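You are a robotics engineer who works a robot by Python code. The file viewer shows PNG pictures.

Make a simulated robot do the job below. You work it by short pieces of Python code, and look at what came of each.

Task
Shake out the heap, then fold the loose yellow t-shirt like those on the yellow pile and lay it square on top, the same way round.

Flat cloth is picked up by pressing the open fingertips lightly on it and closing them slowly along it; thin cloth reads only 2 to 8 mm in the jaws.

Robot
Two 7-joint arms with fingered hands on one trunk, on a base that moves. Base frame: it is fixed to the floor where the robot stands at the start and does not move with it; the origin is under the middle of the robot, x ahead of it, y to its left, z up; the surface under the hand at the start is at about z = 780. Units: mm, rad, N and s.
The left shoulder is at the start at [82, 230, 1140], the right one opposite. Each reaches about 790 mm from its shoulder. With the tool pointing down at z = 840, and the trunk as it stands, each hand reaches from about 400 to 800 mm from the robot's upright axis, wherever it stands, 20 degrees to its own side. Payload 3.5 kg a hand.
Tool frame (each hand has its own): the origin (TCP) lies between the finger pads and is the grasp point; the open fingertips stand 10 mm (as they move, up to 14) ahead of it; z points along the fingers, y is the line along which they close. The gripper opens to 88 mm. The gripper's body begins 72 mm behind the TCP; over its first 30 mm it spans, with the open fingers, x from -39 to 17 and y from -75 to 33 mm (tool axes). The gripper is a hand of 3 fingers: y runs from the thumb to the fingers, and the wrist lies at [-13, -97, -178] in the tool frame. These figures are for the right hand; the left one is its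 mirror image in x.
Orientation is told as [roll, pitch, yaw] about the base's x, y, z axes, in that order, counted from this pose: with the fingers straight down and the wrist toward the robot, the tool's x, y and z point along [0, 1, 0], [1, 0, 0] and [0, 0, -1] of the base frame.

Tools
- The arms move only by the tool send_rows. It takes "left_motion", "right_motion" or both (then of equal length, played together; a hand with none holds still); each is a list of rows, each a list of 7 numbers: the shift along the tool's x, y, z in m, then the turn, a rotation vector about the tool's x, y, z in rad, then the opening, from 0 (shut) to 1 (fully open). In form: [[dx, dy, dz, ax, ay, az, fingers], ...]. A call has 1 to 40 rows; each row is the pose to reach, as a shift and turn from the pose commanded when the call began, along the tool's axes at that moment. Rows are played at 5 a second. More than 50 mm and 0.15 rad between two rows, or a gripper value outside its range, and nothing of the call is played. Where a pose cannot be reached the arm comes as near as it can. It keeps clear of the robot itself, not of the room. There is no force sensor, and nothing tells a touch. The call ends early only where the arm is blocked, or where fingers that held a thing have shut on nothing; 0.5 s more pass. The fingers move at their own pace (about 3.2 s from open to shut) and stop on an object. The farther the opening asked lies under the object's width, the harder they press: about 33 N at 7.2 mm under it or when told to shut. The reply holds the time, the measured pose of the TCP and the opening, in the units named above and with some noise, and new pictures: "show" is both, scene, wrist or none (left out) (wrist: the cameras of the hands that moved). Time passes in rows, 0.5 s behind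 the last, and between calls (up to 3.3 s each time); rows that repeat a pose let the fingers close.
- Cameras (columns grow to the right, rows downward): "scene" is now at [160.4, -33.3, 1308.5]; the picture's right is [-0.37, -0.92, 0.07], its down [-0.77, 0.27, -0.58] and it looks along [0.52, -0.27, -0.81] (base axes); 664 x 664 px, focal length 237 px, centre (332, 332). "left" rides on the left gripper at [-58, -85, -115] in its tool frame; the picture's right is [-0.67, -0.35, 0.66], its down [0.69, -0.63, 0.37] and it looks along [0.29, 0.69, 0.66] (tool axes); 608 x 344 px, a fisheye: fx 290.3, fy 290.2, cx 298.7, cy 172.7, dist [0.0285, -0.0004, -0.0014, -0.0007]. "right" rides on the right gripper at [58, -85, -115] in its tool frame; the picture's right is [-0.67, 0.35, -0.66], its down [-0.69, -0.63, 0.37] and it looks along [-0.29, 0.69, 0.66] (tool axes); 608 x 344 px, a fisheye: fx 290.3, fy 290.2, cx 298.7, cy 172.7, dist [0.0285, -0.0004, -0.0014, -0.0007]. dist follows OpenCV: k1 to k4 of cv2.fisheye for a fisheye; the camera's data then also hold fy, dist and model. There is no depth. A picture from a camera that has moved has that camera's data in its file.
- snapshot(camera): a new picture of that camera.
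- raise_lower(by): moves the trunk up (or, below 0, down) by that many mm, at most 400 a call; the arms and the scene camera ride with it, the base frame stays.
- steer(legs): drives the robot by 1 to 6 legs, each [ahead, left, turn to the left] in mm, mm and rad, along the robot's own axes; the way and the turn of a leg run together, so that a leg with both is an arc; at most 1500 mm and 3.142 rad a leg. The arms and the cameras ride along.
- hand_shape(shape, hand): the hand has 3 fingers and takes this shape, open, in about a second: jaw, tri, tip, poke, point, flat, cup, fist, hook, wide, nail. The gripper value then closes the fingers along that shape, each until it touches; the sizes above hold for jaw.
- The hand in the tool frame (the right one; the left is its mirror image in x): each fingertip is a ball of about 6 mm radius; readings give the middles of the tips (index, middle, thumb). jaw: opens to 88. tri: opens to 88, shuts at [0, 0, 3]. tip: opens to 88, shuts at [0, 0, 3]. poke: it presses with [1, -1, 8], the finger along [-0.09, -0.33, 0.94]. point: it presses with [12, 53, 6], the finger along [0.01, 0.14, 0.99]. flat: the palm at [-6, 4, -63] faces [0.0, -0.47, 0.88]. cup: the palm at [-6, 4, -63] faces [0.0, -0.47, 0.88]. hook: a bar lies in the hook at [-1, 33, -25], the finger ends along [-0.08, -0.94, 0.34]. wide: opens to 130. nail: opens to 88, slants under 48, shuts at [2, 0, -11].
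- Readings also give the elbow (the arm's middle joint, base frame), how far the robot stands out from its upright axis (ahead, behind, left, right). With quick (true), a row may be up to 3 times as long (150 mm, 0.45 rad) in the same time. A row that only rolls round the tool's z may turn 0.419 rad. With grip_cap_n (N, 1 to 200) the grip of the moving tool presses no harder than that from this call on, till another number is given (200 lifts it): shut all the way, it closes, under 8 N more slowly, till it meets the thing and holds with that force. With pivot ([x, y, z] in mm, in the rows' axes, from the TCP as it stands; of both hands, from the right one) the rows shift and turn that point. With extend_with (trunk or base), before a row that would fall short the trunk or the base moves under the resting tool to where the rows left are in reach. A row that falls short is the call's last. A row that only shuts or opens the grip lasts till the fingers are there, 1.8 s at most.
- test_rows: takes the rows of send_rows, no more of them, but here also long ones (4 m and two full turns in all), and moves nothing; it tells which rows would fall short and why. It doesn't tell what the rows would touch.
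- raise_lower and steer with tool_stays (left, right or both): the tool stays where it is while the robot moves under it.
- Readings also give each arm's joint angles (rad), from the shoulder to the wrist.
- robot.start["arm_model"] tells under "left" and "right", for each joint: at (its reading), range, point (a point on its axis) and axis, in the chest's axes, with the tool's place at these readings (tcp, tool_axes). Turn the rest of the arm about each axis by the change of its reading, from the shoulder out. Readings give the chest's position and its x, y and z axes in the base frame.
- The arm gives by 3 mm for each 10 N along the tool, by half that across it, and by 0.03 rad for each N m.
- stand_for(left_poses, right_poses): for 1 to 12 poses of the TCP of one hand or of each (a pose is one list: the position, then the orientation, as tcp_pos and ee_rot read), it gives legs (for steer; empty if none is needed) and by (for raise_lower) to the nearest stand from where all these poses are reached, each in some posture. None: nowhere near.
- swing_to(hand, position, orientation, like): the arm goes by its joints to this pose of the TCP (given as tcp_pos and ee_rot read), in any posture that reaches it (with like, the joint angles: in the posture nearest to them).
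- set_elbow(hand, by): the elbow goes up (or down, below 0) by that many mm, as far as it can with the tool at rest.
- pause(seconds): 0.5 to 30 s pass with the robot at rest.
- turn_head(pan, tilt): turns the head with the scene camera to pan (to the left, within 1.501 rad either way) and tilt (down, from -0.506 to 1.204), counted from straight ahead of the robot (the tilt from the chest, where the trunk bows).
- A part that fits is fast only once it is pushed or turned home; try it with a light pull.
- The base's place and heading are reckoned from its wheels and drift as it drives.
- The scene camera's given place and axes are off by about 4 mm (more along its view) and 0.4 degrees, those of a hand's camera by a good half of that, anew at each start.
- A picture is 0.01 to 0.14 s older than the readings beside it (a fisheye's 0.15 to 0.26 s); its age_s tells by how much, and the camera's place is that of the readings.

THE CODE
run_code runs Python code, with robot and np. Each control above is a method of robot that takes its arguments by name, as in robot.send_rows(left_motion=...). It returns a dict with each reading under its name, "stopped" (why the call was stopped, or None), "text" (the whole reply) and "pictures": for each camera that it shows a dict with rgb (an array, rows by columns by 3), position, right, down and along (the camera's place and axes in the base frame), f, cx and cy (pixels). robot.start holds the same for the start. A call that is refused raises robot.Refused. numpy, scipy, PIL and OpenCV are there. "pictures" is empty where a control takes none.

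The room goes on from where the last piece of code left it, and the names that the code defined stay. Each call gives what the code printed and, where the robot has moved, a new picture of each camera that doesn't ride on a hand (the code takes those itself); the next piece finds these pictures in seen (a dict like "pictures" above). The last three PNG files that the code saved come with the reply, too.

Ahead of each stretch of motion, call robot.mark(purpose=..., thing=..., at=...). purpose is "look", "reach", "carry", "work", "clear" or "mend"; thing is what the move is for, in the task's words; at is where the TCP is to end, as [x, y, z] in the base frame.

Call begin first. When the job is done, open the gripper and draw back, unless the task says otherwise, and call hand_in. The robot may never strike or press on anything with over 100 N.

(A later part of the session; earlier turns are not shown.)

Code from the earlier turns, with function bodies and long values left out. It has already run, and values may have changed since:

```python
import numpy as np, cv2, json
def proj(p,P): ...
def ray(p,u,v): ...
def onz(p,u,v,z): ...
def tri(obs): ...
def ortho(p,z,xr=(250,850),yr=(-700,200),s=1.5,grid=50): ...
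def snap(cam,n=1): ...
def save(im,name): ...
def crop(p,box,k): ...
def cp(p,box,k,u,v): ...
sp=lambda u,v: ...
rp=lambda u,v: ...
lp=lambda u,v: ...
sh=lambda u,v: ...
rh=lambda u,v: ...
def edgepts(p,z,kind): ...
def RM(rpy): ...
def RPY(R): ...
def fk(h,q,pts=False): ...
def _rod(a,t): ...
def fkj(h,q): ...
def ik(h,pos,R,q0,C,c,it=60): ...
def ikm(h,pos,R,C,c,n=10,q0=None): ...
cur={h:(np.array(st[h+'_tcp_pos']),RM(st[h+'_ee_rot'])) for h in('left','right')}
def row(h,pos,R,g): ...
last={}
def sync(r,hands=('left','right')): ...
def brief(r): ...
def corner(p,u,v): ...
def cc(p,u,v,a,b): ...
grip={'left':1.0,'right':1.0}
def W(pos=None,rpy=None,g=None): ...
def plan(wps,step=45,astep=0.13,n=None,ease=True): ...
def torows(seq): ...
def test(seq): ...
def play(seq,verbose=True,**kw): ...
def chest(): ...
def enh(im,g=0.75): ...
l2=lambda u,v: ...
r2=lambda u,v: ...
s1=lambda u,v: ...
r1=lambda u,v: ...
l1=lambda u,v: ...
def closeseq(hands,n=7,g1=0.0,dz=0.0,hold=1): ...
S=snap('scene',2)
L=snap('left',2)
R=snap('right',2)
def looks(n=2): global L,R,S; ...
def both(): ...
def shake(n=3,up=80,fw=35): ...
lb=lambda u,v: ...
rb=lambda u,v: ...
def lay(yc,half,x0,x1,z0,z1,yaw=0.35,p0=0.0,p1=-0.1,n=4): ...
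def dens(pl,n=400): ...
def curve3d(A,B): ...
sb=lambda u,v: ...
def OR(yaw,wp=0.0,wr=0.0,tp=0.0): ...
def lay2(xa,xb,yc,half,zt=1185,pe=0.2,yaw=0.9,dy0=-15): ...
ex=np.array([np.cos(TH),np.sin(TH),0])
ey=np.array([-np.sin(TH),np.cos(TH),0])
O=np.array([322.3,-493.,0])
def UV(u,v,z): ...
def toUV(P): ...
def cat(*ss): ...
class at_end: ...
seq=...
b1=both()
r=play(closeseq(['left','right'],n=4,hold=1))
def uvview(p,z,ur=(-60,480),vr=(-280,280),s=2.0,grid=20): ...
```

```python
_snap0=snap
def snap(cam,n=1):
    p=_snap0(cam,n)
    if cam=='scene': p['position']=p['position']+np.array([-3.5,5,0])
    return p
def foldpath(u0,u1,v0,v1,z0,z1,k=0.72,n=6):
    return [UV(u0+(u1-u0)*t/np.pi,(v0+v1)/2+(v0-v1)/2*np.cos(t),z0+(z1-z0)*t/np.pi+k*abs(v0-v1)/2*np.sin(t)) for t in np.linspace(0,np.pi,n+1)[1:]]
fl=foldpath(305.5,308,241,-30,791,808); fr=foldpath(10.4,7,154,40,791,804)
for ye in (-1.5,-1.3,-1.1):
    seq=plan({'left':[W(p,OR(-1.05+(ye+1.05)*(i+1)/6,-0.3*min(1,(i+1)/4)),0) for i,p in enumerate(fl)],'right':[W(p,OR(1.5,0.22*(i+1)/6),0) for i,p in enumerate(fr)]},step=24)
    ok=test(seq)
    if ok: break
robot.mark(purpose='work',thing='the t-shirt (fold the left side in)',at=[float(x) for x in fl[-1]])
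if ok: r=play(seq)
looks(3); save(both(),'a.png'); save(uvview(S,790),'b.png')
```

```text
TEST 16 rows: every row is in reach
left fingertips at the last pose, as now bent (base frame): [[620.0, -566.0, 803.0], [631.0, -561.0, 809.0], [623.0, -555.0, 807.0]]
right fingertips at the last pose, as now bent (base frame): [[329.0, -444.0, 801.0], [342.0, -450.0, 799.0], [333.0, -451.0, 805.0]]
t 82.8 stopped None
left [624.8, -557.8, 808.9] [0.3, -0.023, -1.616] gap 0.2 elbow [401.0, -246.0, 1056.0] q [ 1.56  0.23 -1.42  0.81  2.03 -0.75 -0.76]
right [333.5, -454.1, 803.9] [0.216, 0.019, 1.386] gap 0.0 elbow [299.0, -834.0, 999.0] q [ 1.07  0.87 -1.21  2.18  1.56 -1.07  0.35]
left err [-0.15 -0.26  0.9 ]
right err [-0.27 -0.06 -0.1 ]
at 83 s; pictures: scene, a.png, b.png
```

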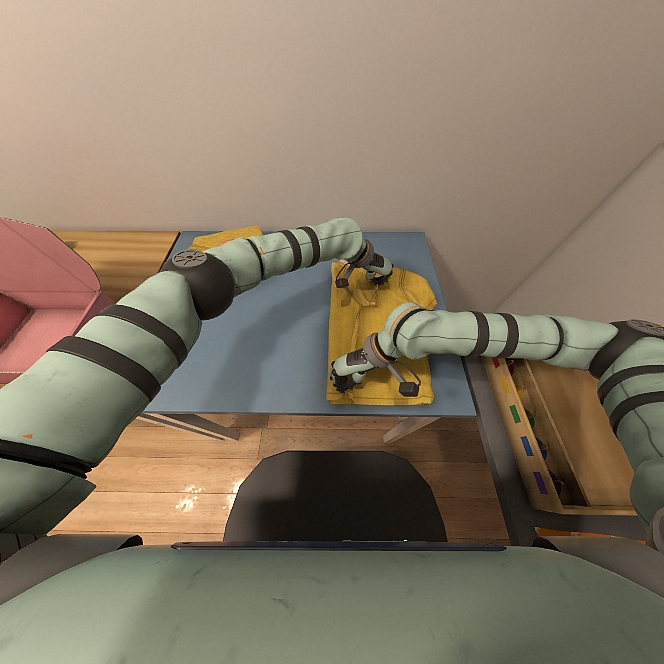

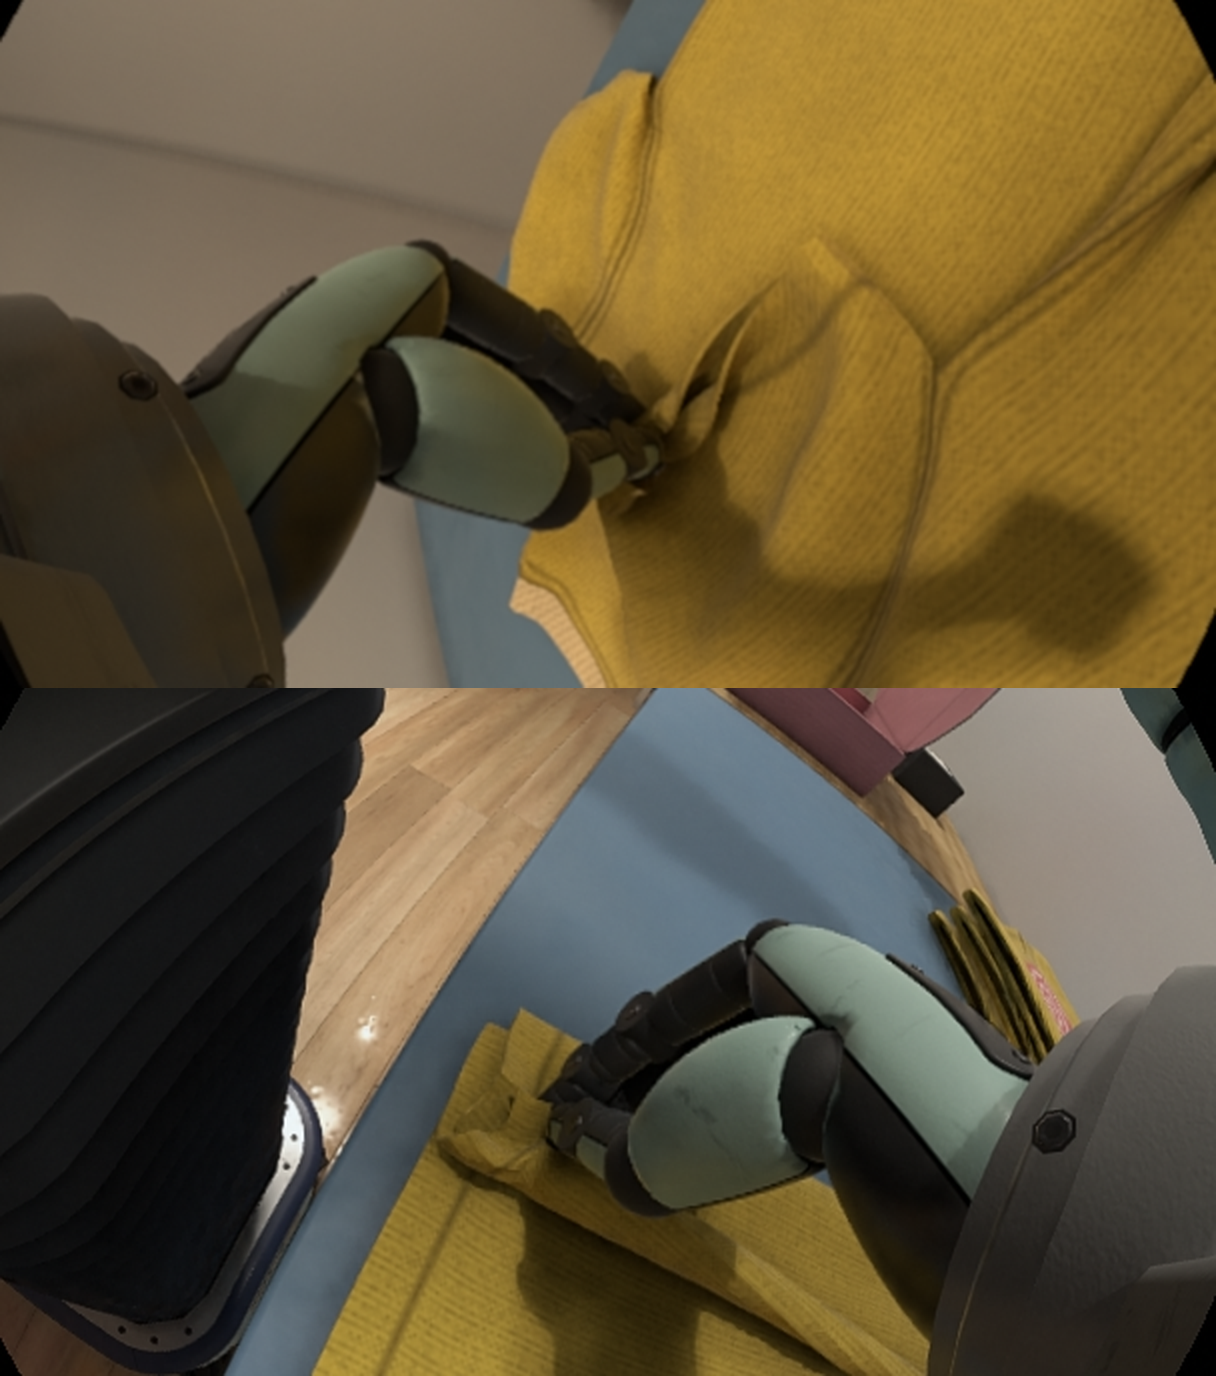

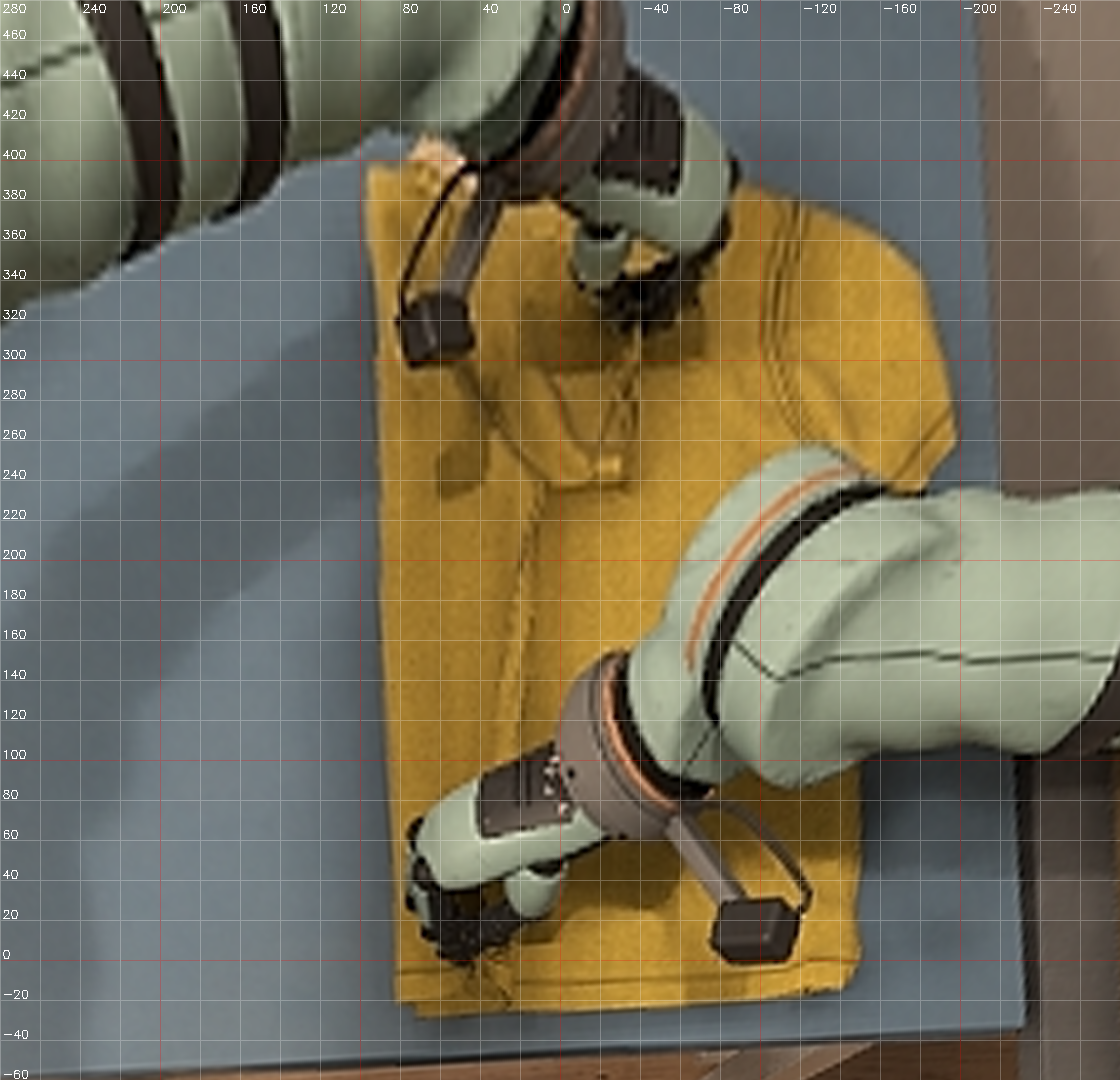

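```python
seq=plan({'left':[W(UV(308,-22,804))],'right':[W(UV(7,58,801))]},step=7)
if test(seq): r=play(seq)
looks(3); save(both(),'a.png'); save(uvview(S,790),'b.png')
```

```text
TEST 3 rows: every row is in reach
left fingertips at the last pose, as now bent (base frame): [[622.0, -558.0, 799.0], [632.0, -552.0, 805.0], [623.0, -547.0, 802.0]]
right fingertips at the last pose, as now bent (base frame): [[331.0, -426.0, 798.0], [344.0, -433.0, 796.0], [335.0, -433.0, 802.0]]
t 83.8 stopped None
left [626.7, -549.9, 805.2] [0.3, -0.023, -1.614] gap 0.2 elbow [402.0, -239.0, 1053.0] q [ 1.55  0.24 -1.42  0.82  2.03 -0.75 -0.77]
right [335.6, -436.3, 800.6] [0.216, 0.021, 1.386] gap 0.0 elbow [308.0, -818.0, 993.0] q [ 1.08  0.81 -1.22  2.14  1.54 -1.08  0.39]
left err [ 0.85 -0.31  1.2 ]
right err [-0.2  -0.14 -0.4 ]
at 84 s; pictures: scene, a.png, b.png
```

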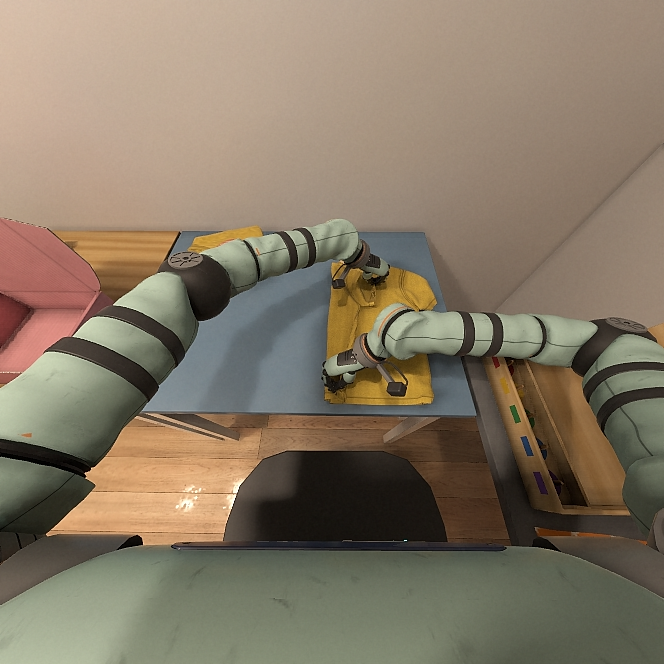

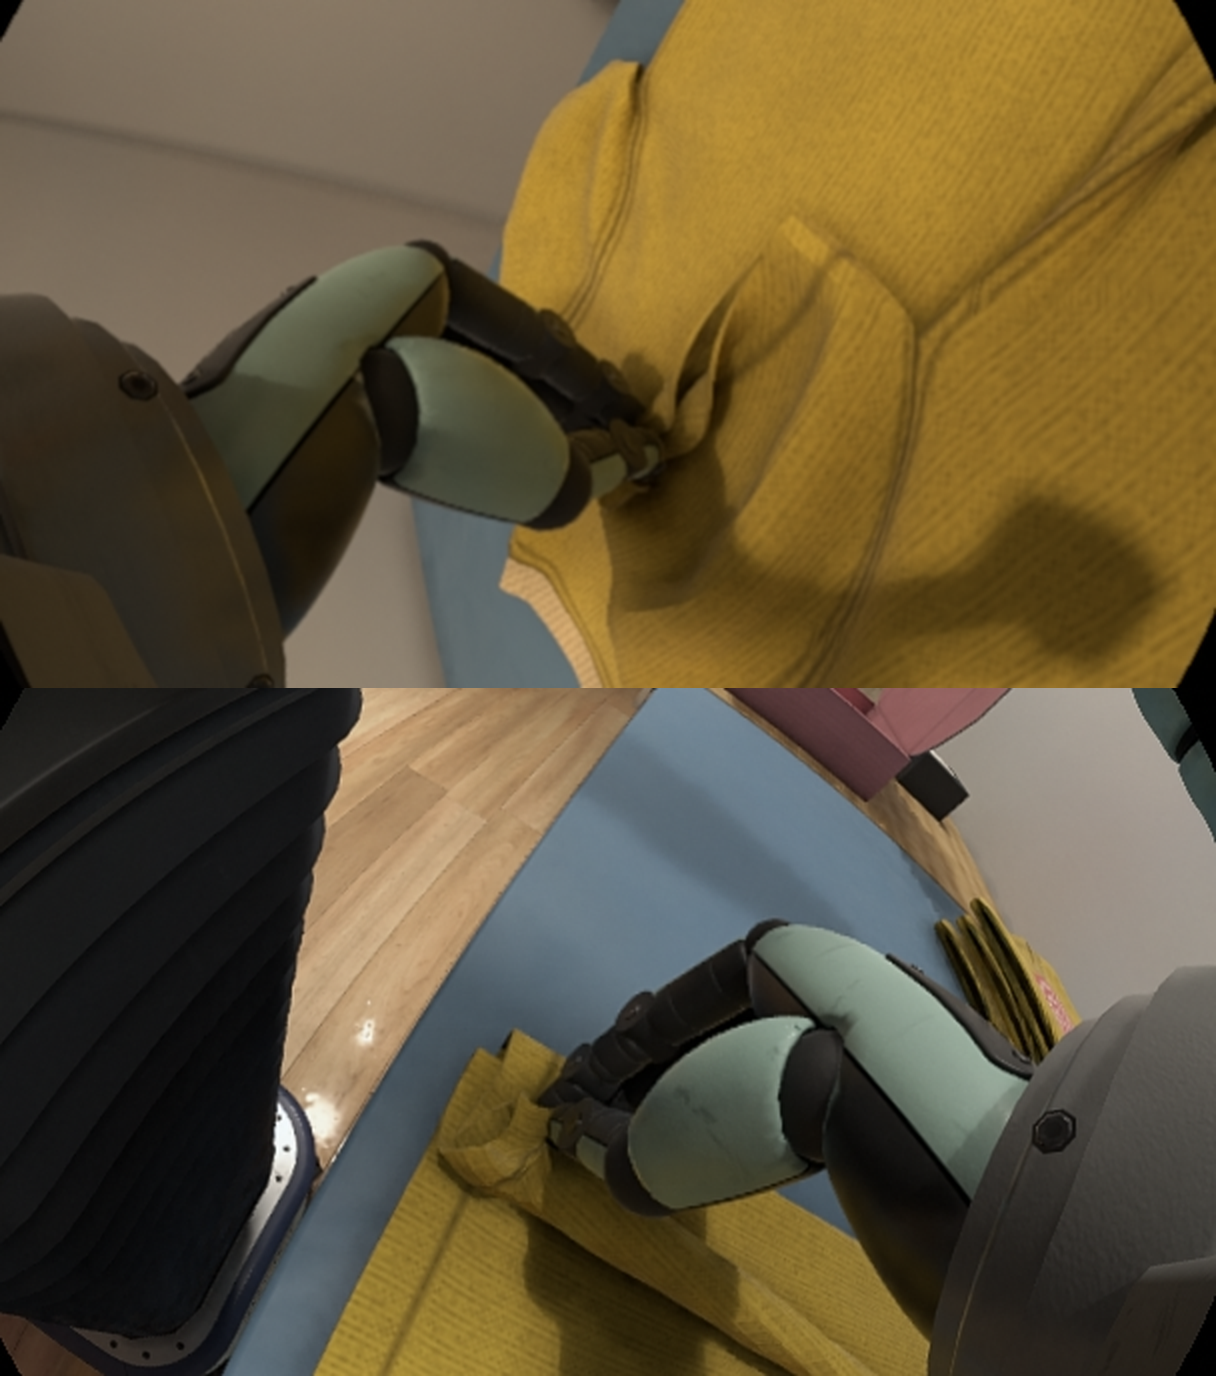

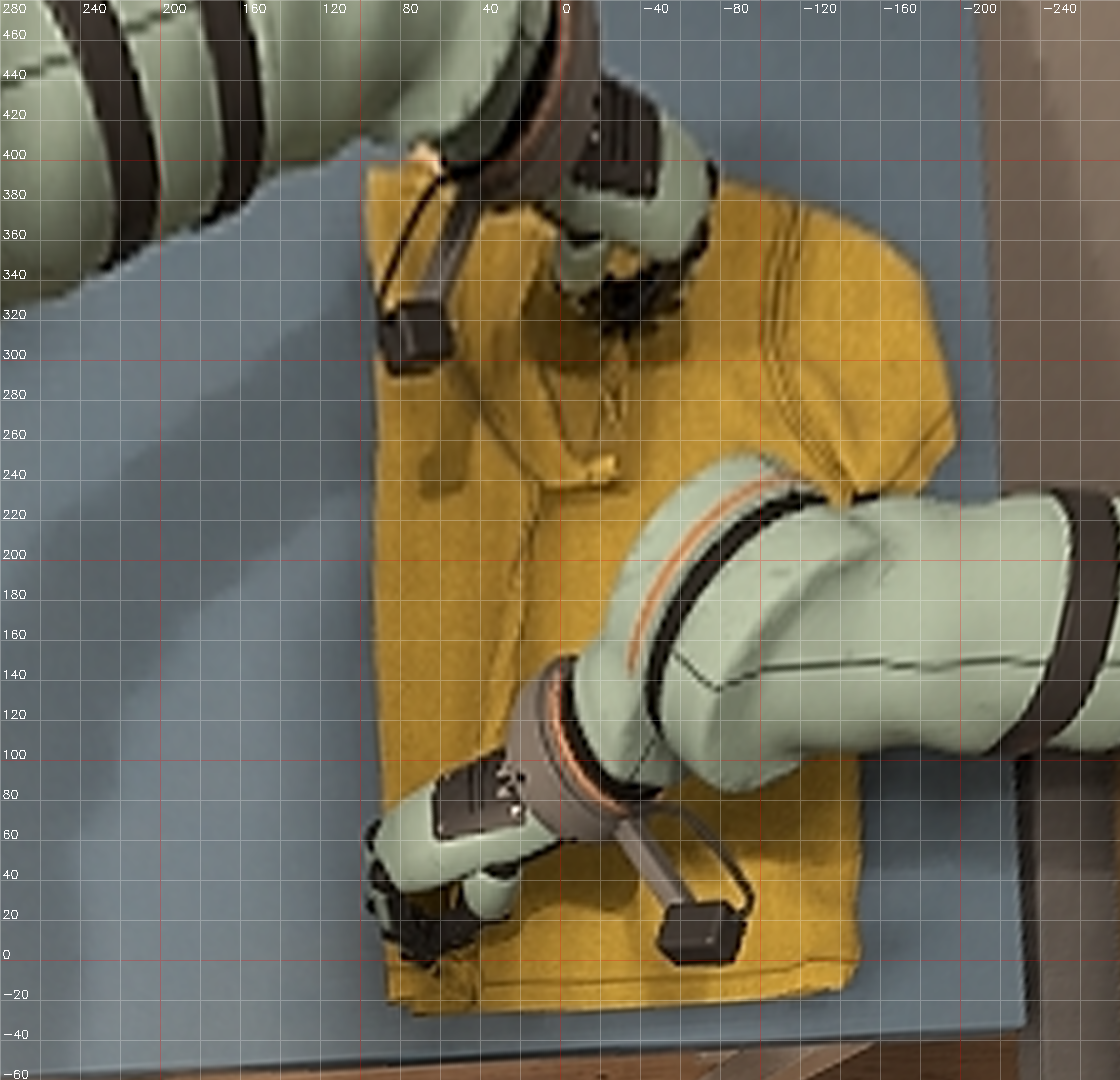

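```python
op={h:[(cur[h][0]-ey*d+[0,0,dz],cur[h][1],g) for d,dz,g in ((2,0,0.1),(6,1,0.2),(11,2,0.3),(15,4,0.3))] for h in('left','right')}
with at_end(op):
    mv=plan({'left':[W(UV(305,-42,850)),W([530,-490,890],OR(-1.4,-0.1),0.33),W([410,-540,870],OR(-1.5,0.0)),W(UV(8,-140,835),OR(-1.5,0.0))],
             'right':[W(UV(25,35,850)),W([430,-630,885],OR(1.4,0.1),0.33),W([540,-695,875],OR(1.45,-0.05)),W(UV(318,-182,840),OR(1.5,-0.1))]},step=40)
seq=cat(op,mv); ok=test(seq)
with at_end(seq):
    dn=plan({'left':[W(UV(3,-143,791))],'right':[W(UV(322,-182,791))]},step=25)
    with at_end(dn):
        fr=foldpath(322,322,-182,45,791,810); fl=foldpath(3,3,-143,-10,791,804)
        fo=plan({'right':[W(p,OR(1.5,-0.1-0.15*min(1,(i+1)/4)),0) for i,p in enumerate(fr)],'left':[W(p,OR(-1.5,0.1*(i+1)/6),0) for i,p in enumerate(fl)]},step=30)
test(cat(seq,dn,fo))
```

```text
TEST 18 rows: every row is in reach
left fingertips at the last pose, as now bent (base frame): [[309.0, -641.0, 831.0], [320.0, -635.0, 834.0], [311.0, -630.0, 834.0]]
right fingertips at the last pose, as now bent (base frame): [[614.0, -700.0, 835.0], [626.0, -706.0, 838.0], [616.0, -707.0, 841.0]]
TEST 31 rows: every row is in reach
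left fingertips at the last pose, as now bent (base frame): [[319.0, -511.0, 800.0], [330.0, -505.0, 802.0], [320.0, -500.0, 803.0]]
right fingertips at the last pose, as now bent (base frame): [[644.0, -475.0, 805.0], [656.0, -482.0, 809.0], [646.0, -482.0, 810.0]]
at 84 s; pictures: scene
```

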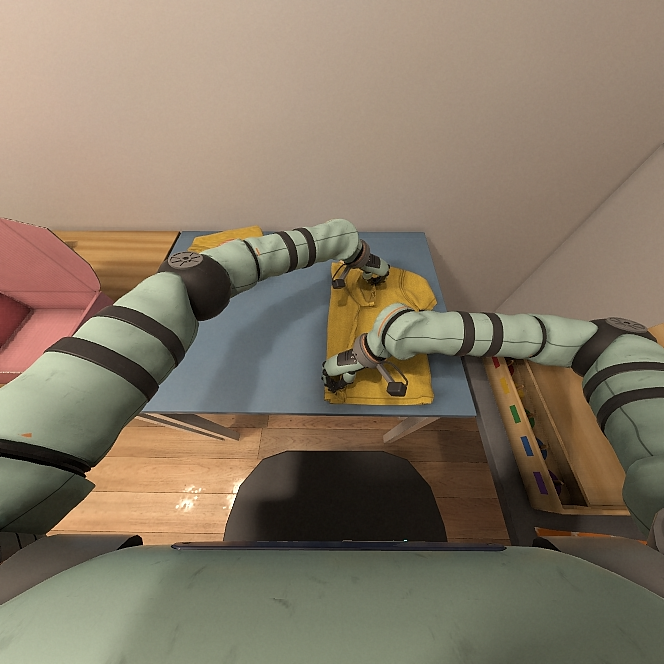

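```python
robot.mark(purpose='reach',thing='the t-shirt (right sleeve and right hem corner)',at=[float(x) for x in UV(318,-182,840)])
k=10
r=play({h:l[:k] for h,l in seq.items()},verbose=False)
looks(1); mid=(S,L,R)
r=play({h:l[k:] for h,l in seq.items()})
looks(3); save(both(),'a.png'); save(np.hstack([uvview(mid[0],790,vr=(-220,140)),uvview(S,790,vr=(-220,140))]),'b.png')
save(np.hstack([uvview(L,787,(-60,120),(-220,-40),4),uvview(R,787,(220,400),(-240,-60),4)]),'c.png')
```

```text
t 88.7 stopped None
left [314.1, -632.8, 835.6] [0.0, -0.002, -1.614] gap 29.3 elbow [399.0, -283.0, 1134.0] q [ 1.85  0.18 -1.69  1.72  1.33 -0.65  0.79]
right [617.4, -709.5, 839.9] [-0.099, -0.007, 1.382] gap 28.4 elbow [307.0, -846.0, 1043.0] q [ 1.16  0.95 -0.87  1.07  2.3  -1.41 -0.9 ]
left err [-0.36  0.21  0.6 ]
right err [-0.35  0.2  -0.1 ]
at 89 s; pictures: scene, a.png, b.png, c.png
```

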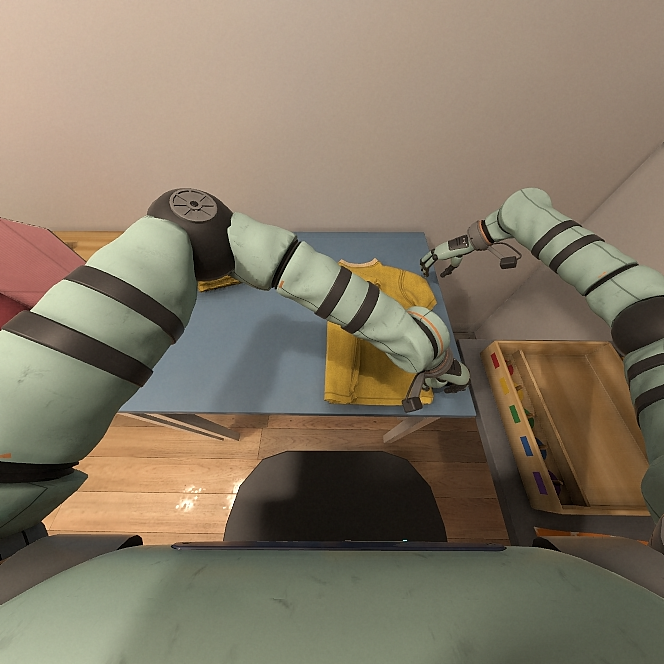

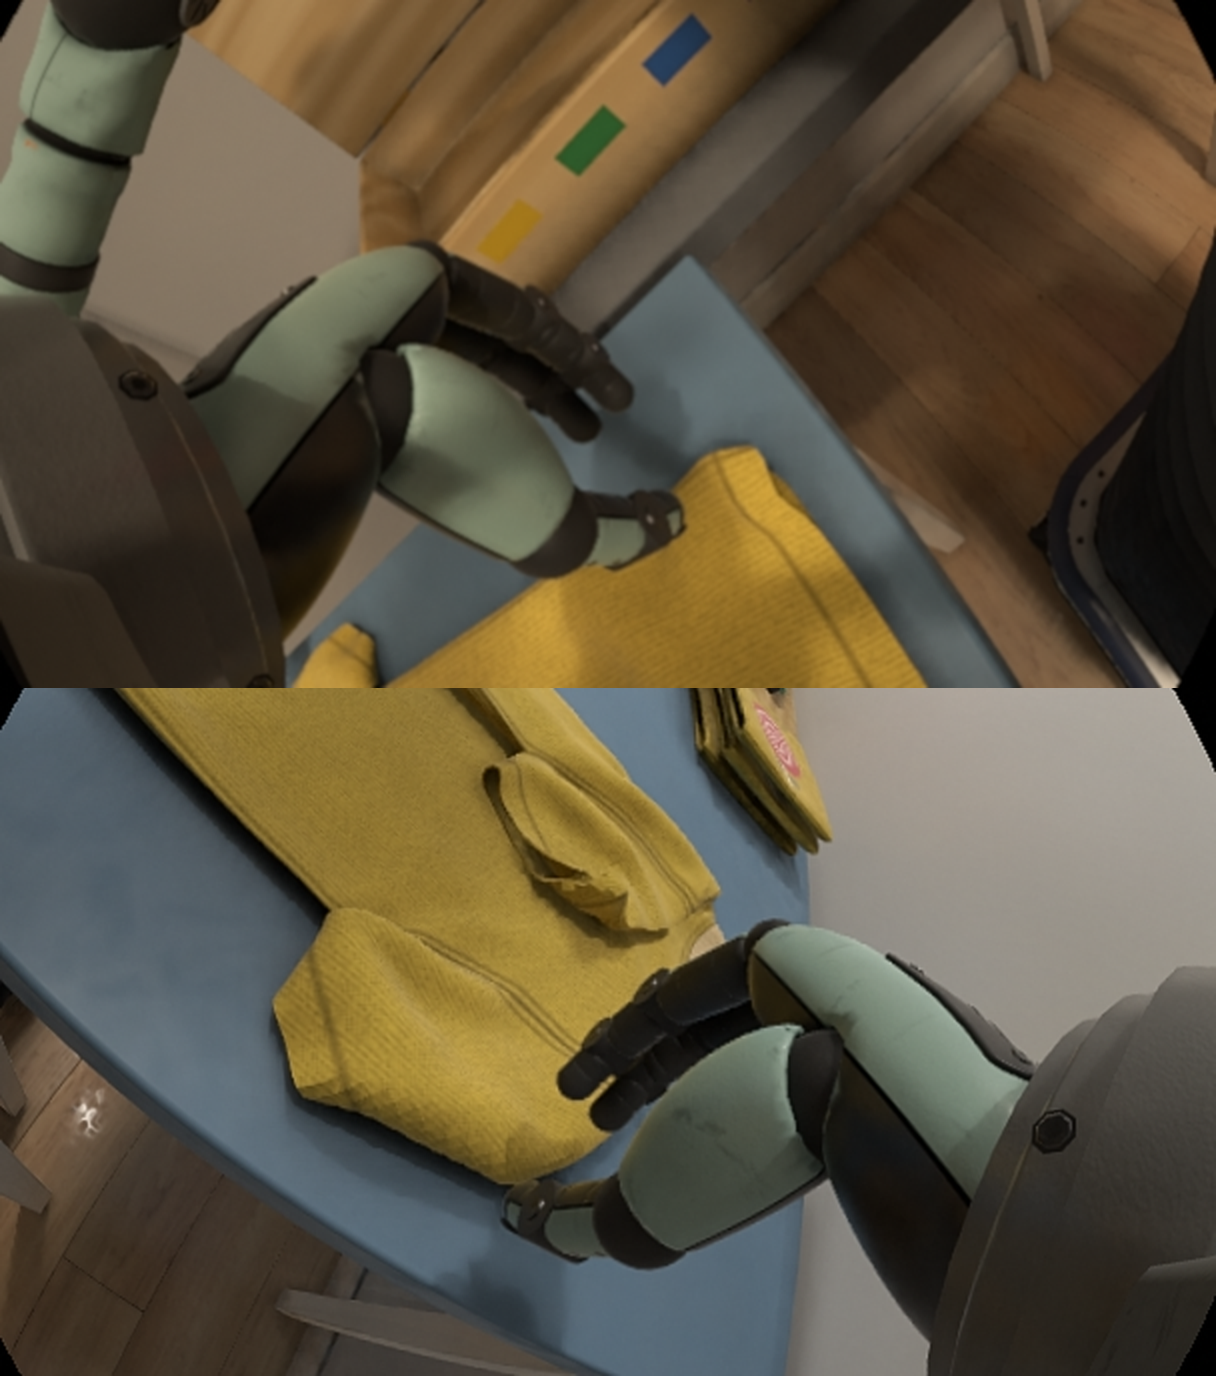

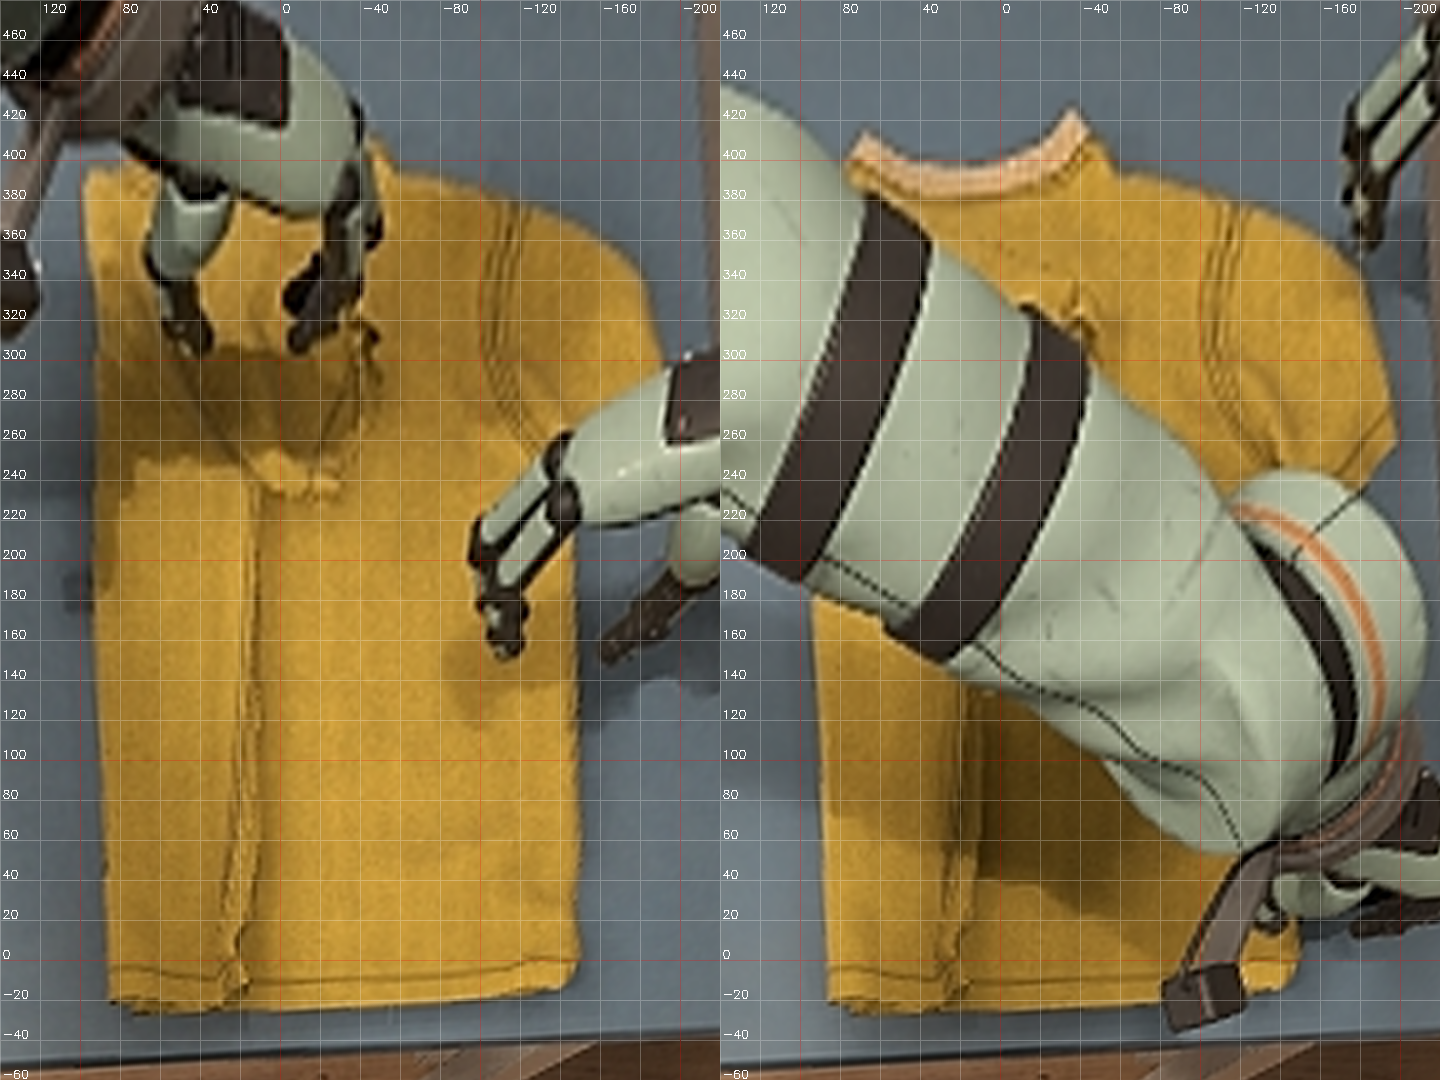

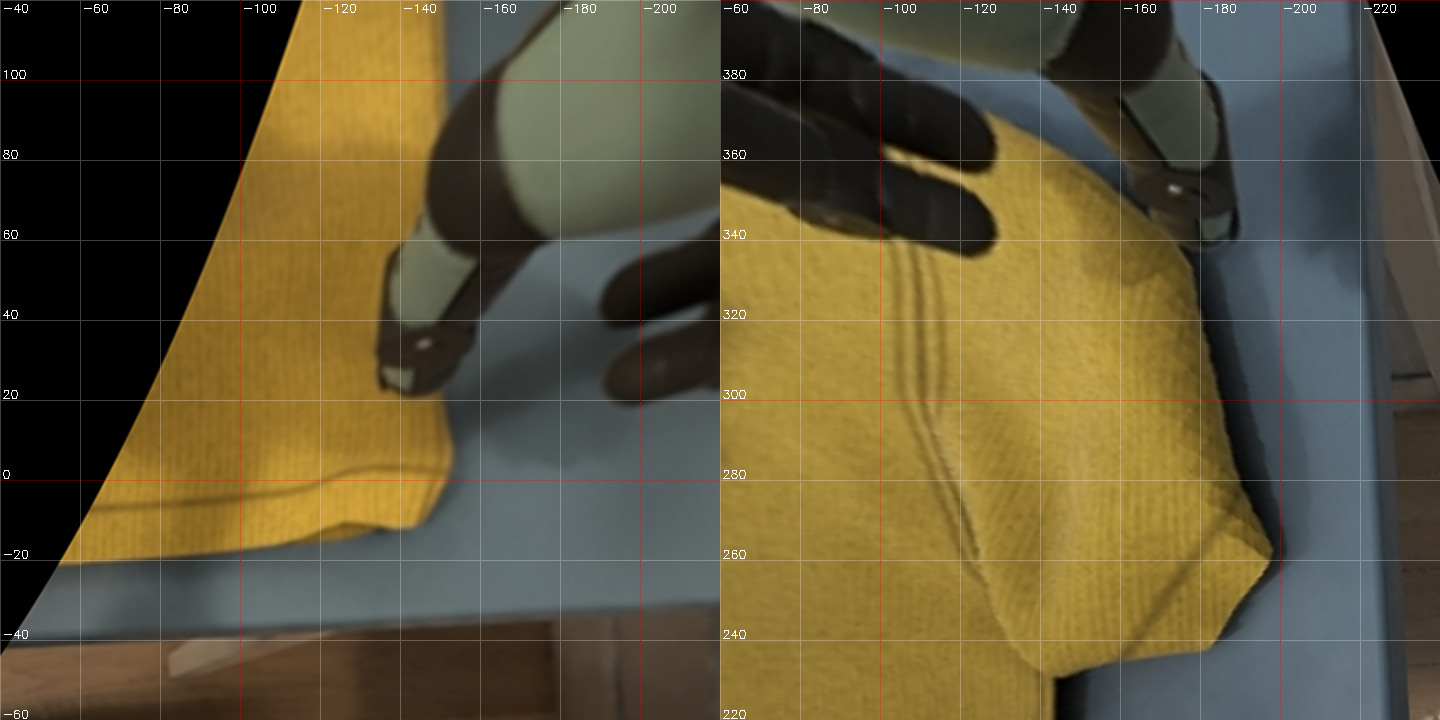

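```python
def closeshift(sh,n=4,hold=1):
    return {h:[(cur[h][0]+np.array(d)*(i+1)/n,cur[h][1],grip[h]*(1-(i+1)/n)) for i in range(n)]+[(cur[h][0]+np.array(d),cur[h][1],0.)]*hold for h,d in sh.items()}
robot.mark(purpose='reach',thing='the t-shirt (right sleeve and right hem corner)',at=[float(x) for x in UV(318,-179,792)])
seq=plan({'left':[W(UV(2,-146,812),OR(-1.57),0.3),W(UV(2,-146,790.5))],'right':[W(UV(318,-179,815),OR(1.6,-0.05),0.3),W(UV(318,-179,792.5))]},step=16)
if test(seq): r=play(seq)
looks(1); b1=both()
r=play(closeshift({'left':ey*9,'right':ey*9})); print(r['left_fingertips'],r['right_fingertips'])
looks(2); save(np.hstack([b1[:,400:900],both()[:,400:900]]),'a.png'); save(uvview(S,790,vr=(-220,140)),'b.png')
```

```text
TEST 3 rows: every row is in reach
left fingertips at the last pose, as now bent (base frame): [[301.0, -658.0, 788.0], [316.0, -659.0, 788.0], [310.0, -618.0, 789.0]]
right fingertips at the last pose, as now bent (base frame): [[615.0, -687.0, 789.0], [629.0, -688.0, 790.0], [616.0, -728.0, 790.0]]
t 89.8 stopped None
left [306.9, -638.7, 791.5] [0.003, -0.002, -1.684] gap 24.7 elbow [393.0, -294.0, 1100.0] q [ 1.77  0.11 -1.74  1.62  1.3  -0.59  0.65]
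right [617.8, -706.5, 793.3] [-0.047, -0.005, 1.485] gap 27.0 elbow [327.0, -809.0, 1023.0] q [ 1.18  0.79 -0.87  0.79  2.35 -1.54 -1.07]
left err [-0.92 -0.41  1.  ]
right err [-0.29  0.22  0.8 ]
t 91.3 stopped None
left [308.1, -629.3, 792.2] [0.003, -0.004, -1.683] gap 0.0 elbow [397.0, -285.0, 1100.0] q [ 1.76  0.14 -1.74  1.66  1.28 -0.59  0.67]
right [619.8, -697.4, 794.0] [-0.049, -0.005, 1.485] gap 0.0 elbow [329.0, -806.0, 1023.0] q [ 1.18  0.78 -0.87  0.8   2.33 -1.53 -1.05]
left err [-0.74  0.05  1.7 ]
right err [0.7  0.37 1.5 ]
[[-4.6, 1.3, 2.8], [10.0, 3.7, 3.9], [-0.1, -10.3, 2.8]] [[5.0, 5.2, 4.4], [-10.3, 3.8, 4.4], [0.6, -7.5, 3.2]]
at 91 s; pictures: scene, a.png, b.png
```

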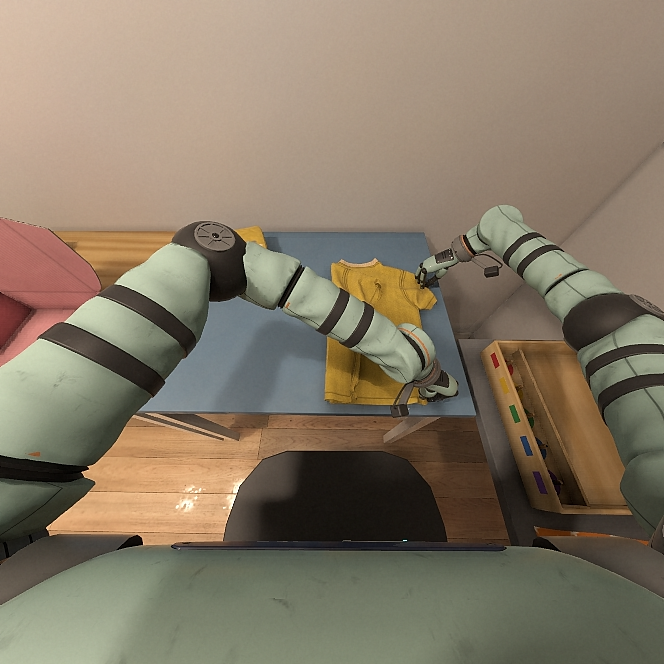

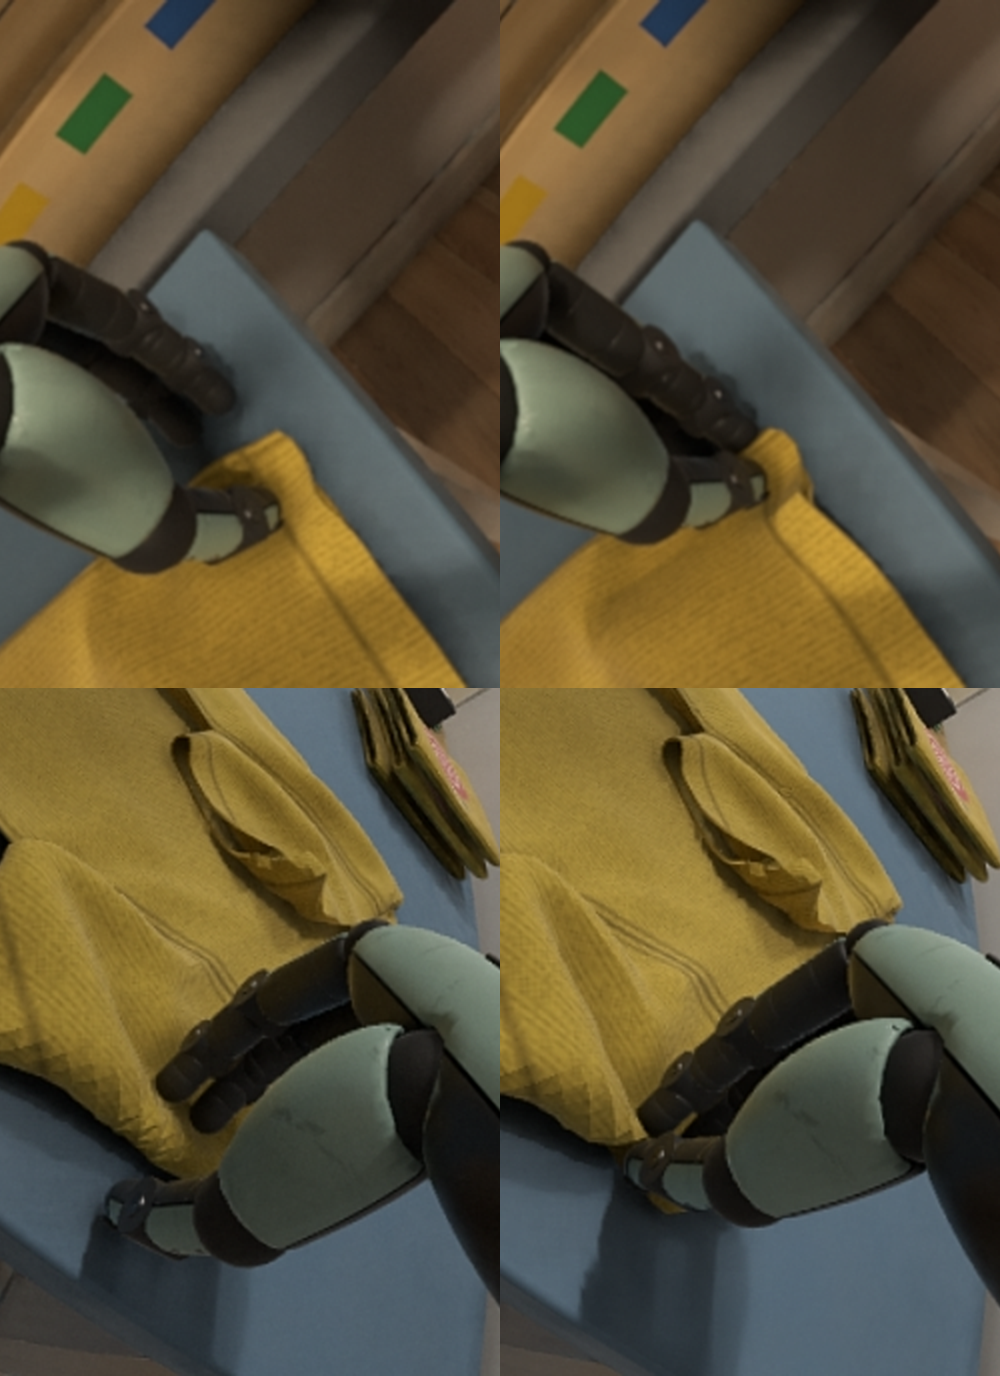

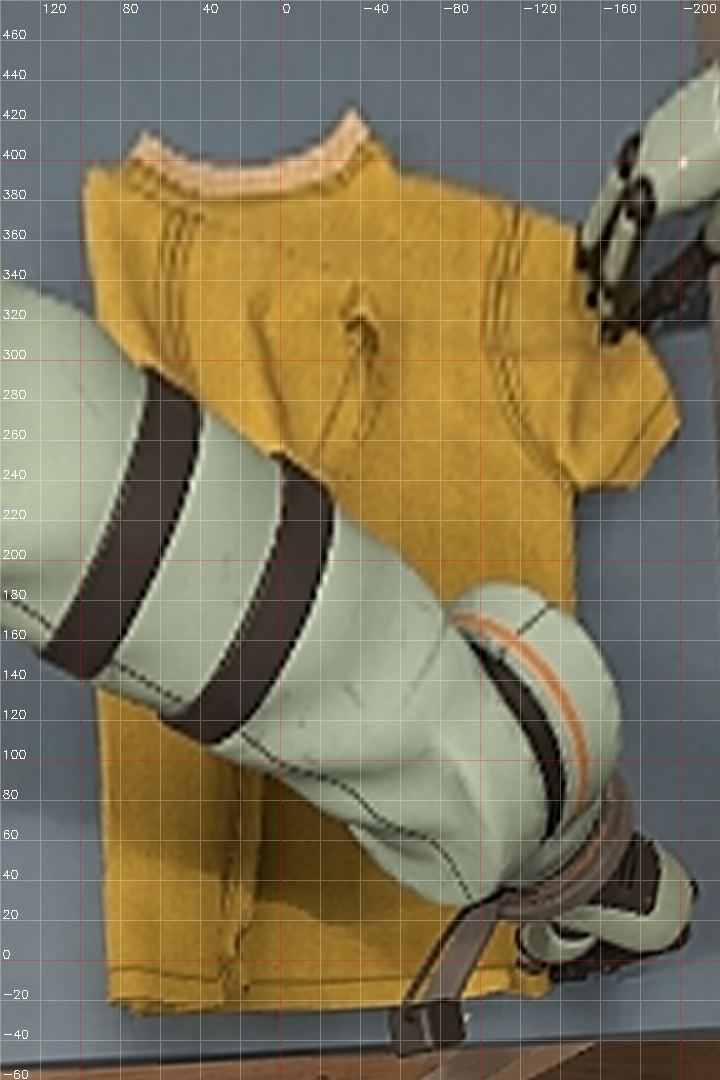

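```python
fr=foldpath(318,322,-170,6,792.5,812); fl=foldpath(2,0,-137,-37,790.5,803)
seq=plan({'right':[W(p,OR(1.6-0.1*(i+1)/6,-0.05-0.2*min(1,(i+1)/4)),0) for i,p in enumerate(fr)],'left':[W(p,OR(-1.57,0.05*(i+1)/6),0) for i,p in enumerate(fl)]},step=20)
ok=test(seq)
robot.mark(purpose='work',thing='the t-shirt (fold the right side in)',at=[float(x) for x in fr[-1]])
k=4
if ok: r=play({h:l[:k] for h,l in seq.items()}); print(r['left_fingertips'],r['right_fingertips'])
looks(1); save(both(),'a.png')
```

```text
TEST 12 rows: every row is in reach
left fingertips at the last pose, as now bent (base frame): [[315.0, -521.0, 804.0], [327.0, -538.0, 797.0], [325.0, -529.0, 802.0]]
right fingertips at the last pose, as now bent (base frame): [[638.0, -527.0, 810.0], [650.0, -532.0, 815.0], [646.0, -515.0, 814.0]]
t 96.6 stopped None
left [310.5, -607.5, 824.4] [-0.014, -0.002, -1.682] gap 0.0 elbow [405.0, -262.0, 1129.0] q [ 1.82  0.24 -1.72  1.78  1.34 -0.6   0.68]
right [625.0, -660.1, 850.8] [-0.141, 0.0, 1.456] gap 0.0 elbow [321.0, -830.0, 1047.0] q [ 1.22  0.9  -0.91  1.13  2.24 -1.37 -0.87]
right err [ 0.36 -0.21 -0.26]
left err [-0.18  0.18  0.19]
[[-2.7, -15.4, -5.1], [9.5, 8.1, 6.8], [7.1, 4.3, -1.6]] [[8.4, 0.3, 3.2], [-8.6, -5.3, -1.2], [0.6, 6.2, -0.7]]
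at 97 s; pictures: scene, a.png
```

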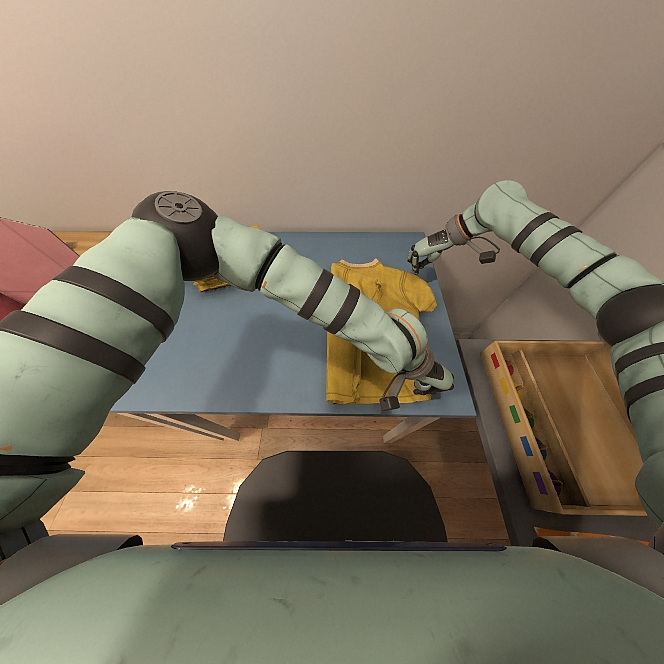

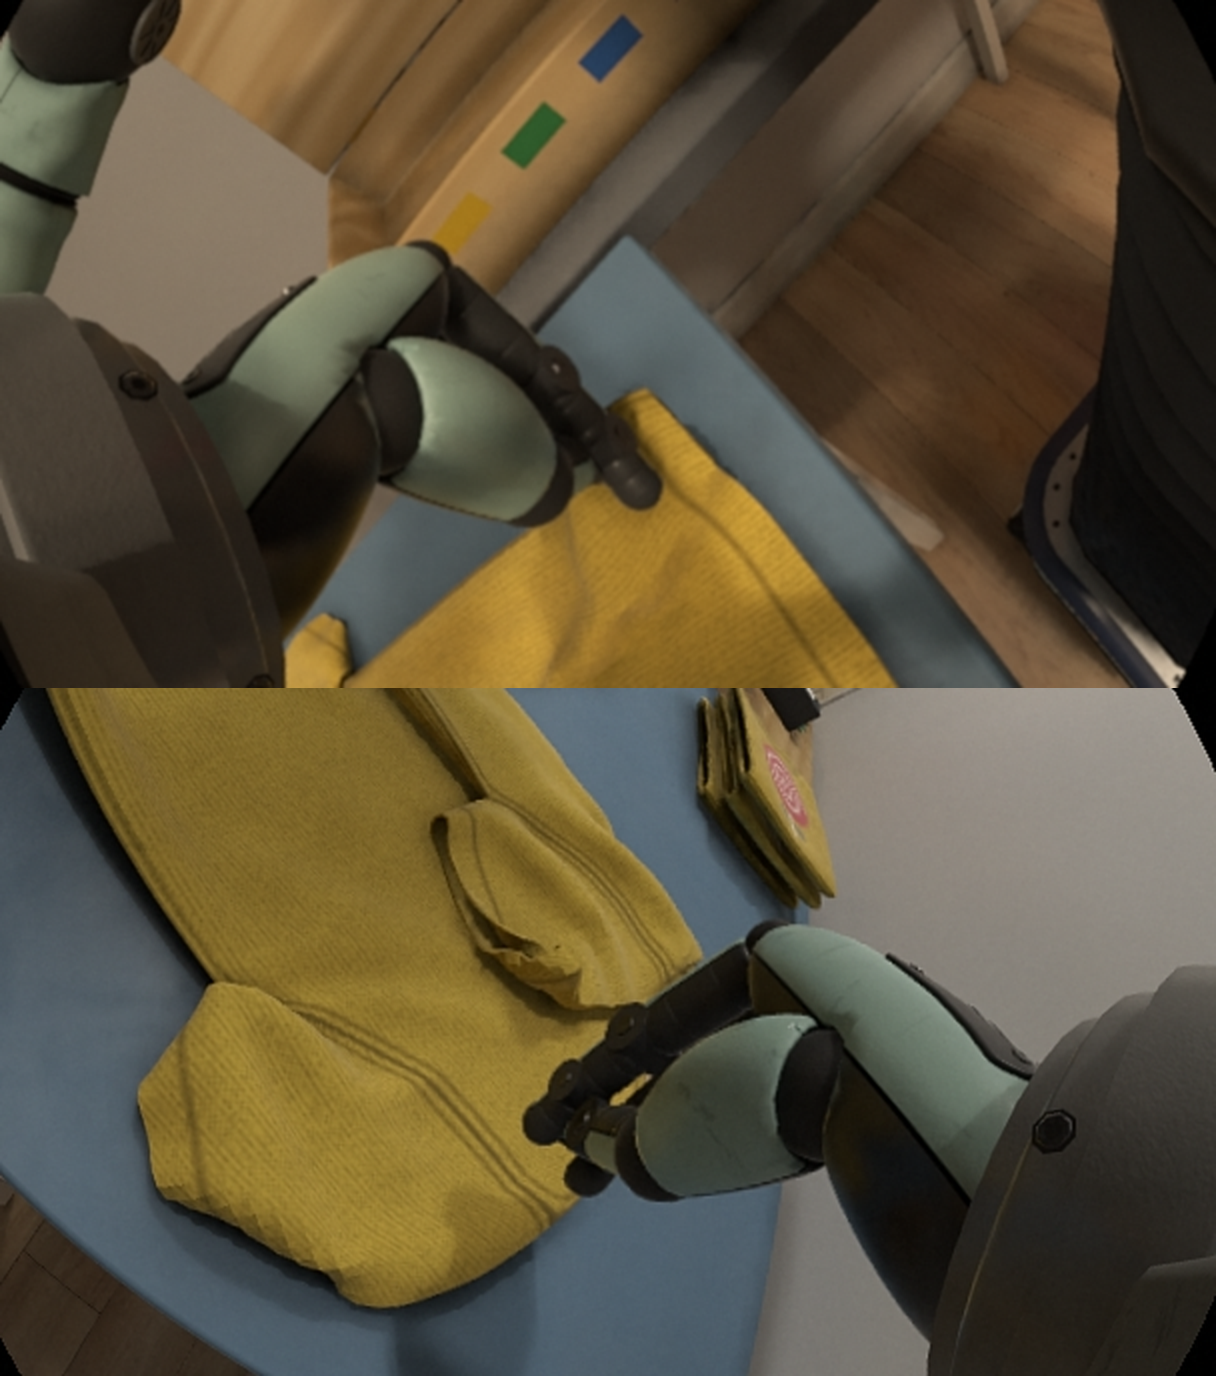

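```python
looks(2)
save(np.hstack([uvview(L,787,(-60,120),(-220,-40),4),uvview(R,787,(220,400),(-240,-60),4)]),'a.png')
save(crop(S,(380,340,480,430),10),'b.png'); save(enh(crop(L,(250,150,420,300),7)),'c.png')
```

```text
at 97 s; pictures: a.png, b.png, c.png
```

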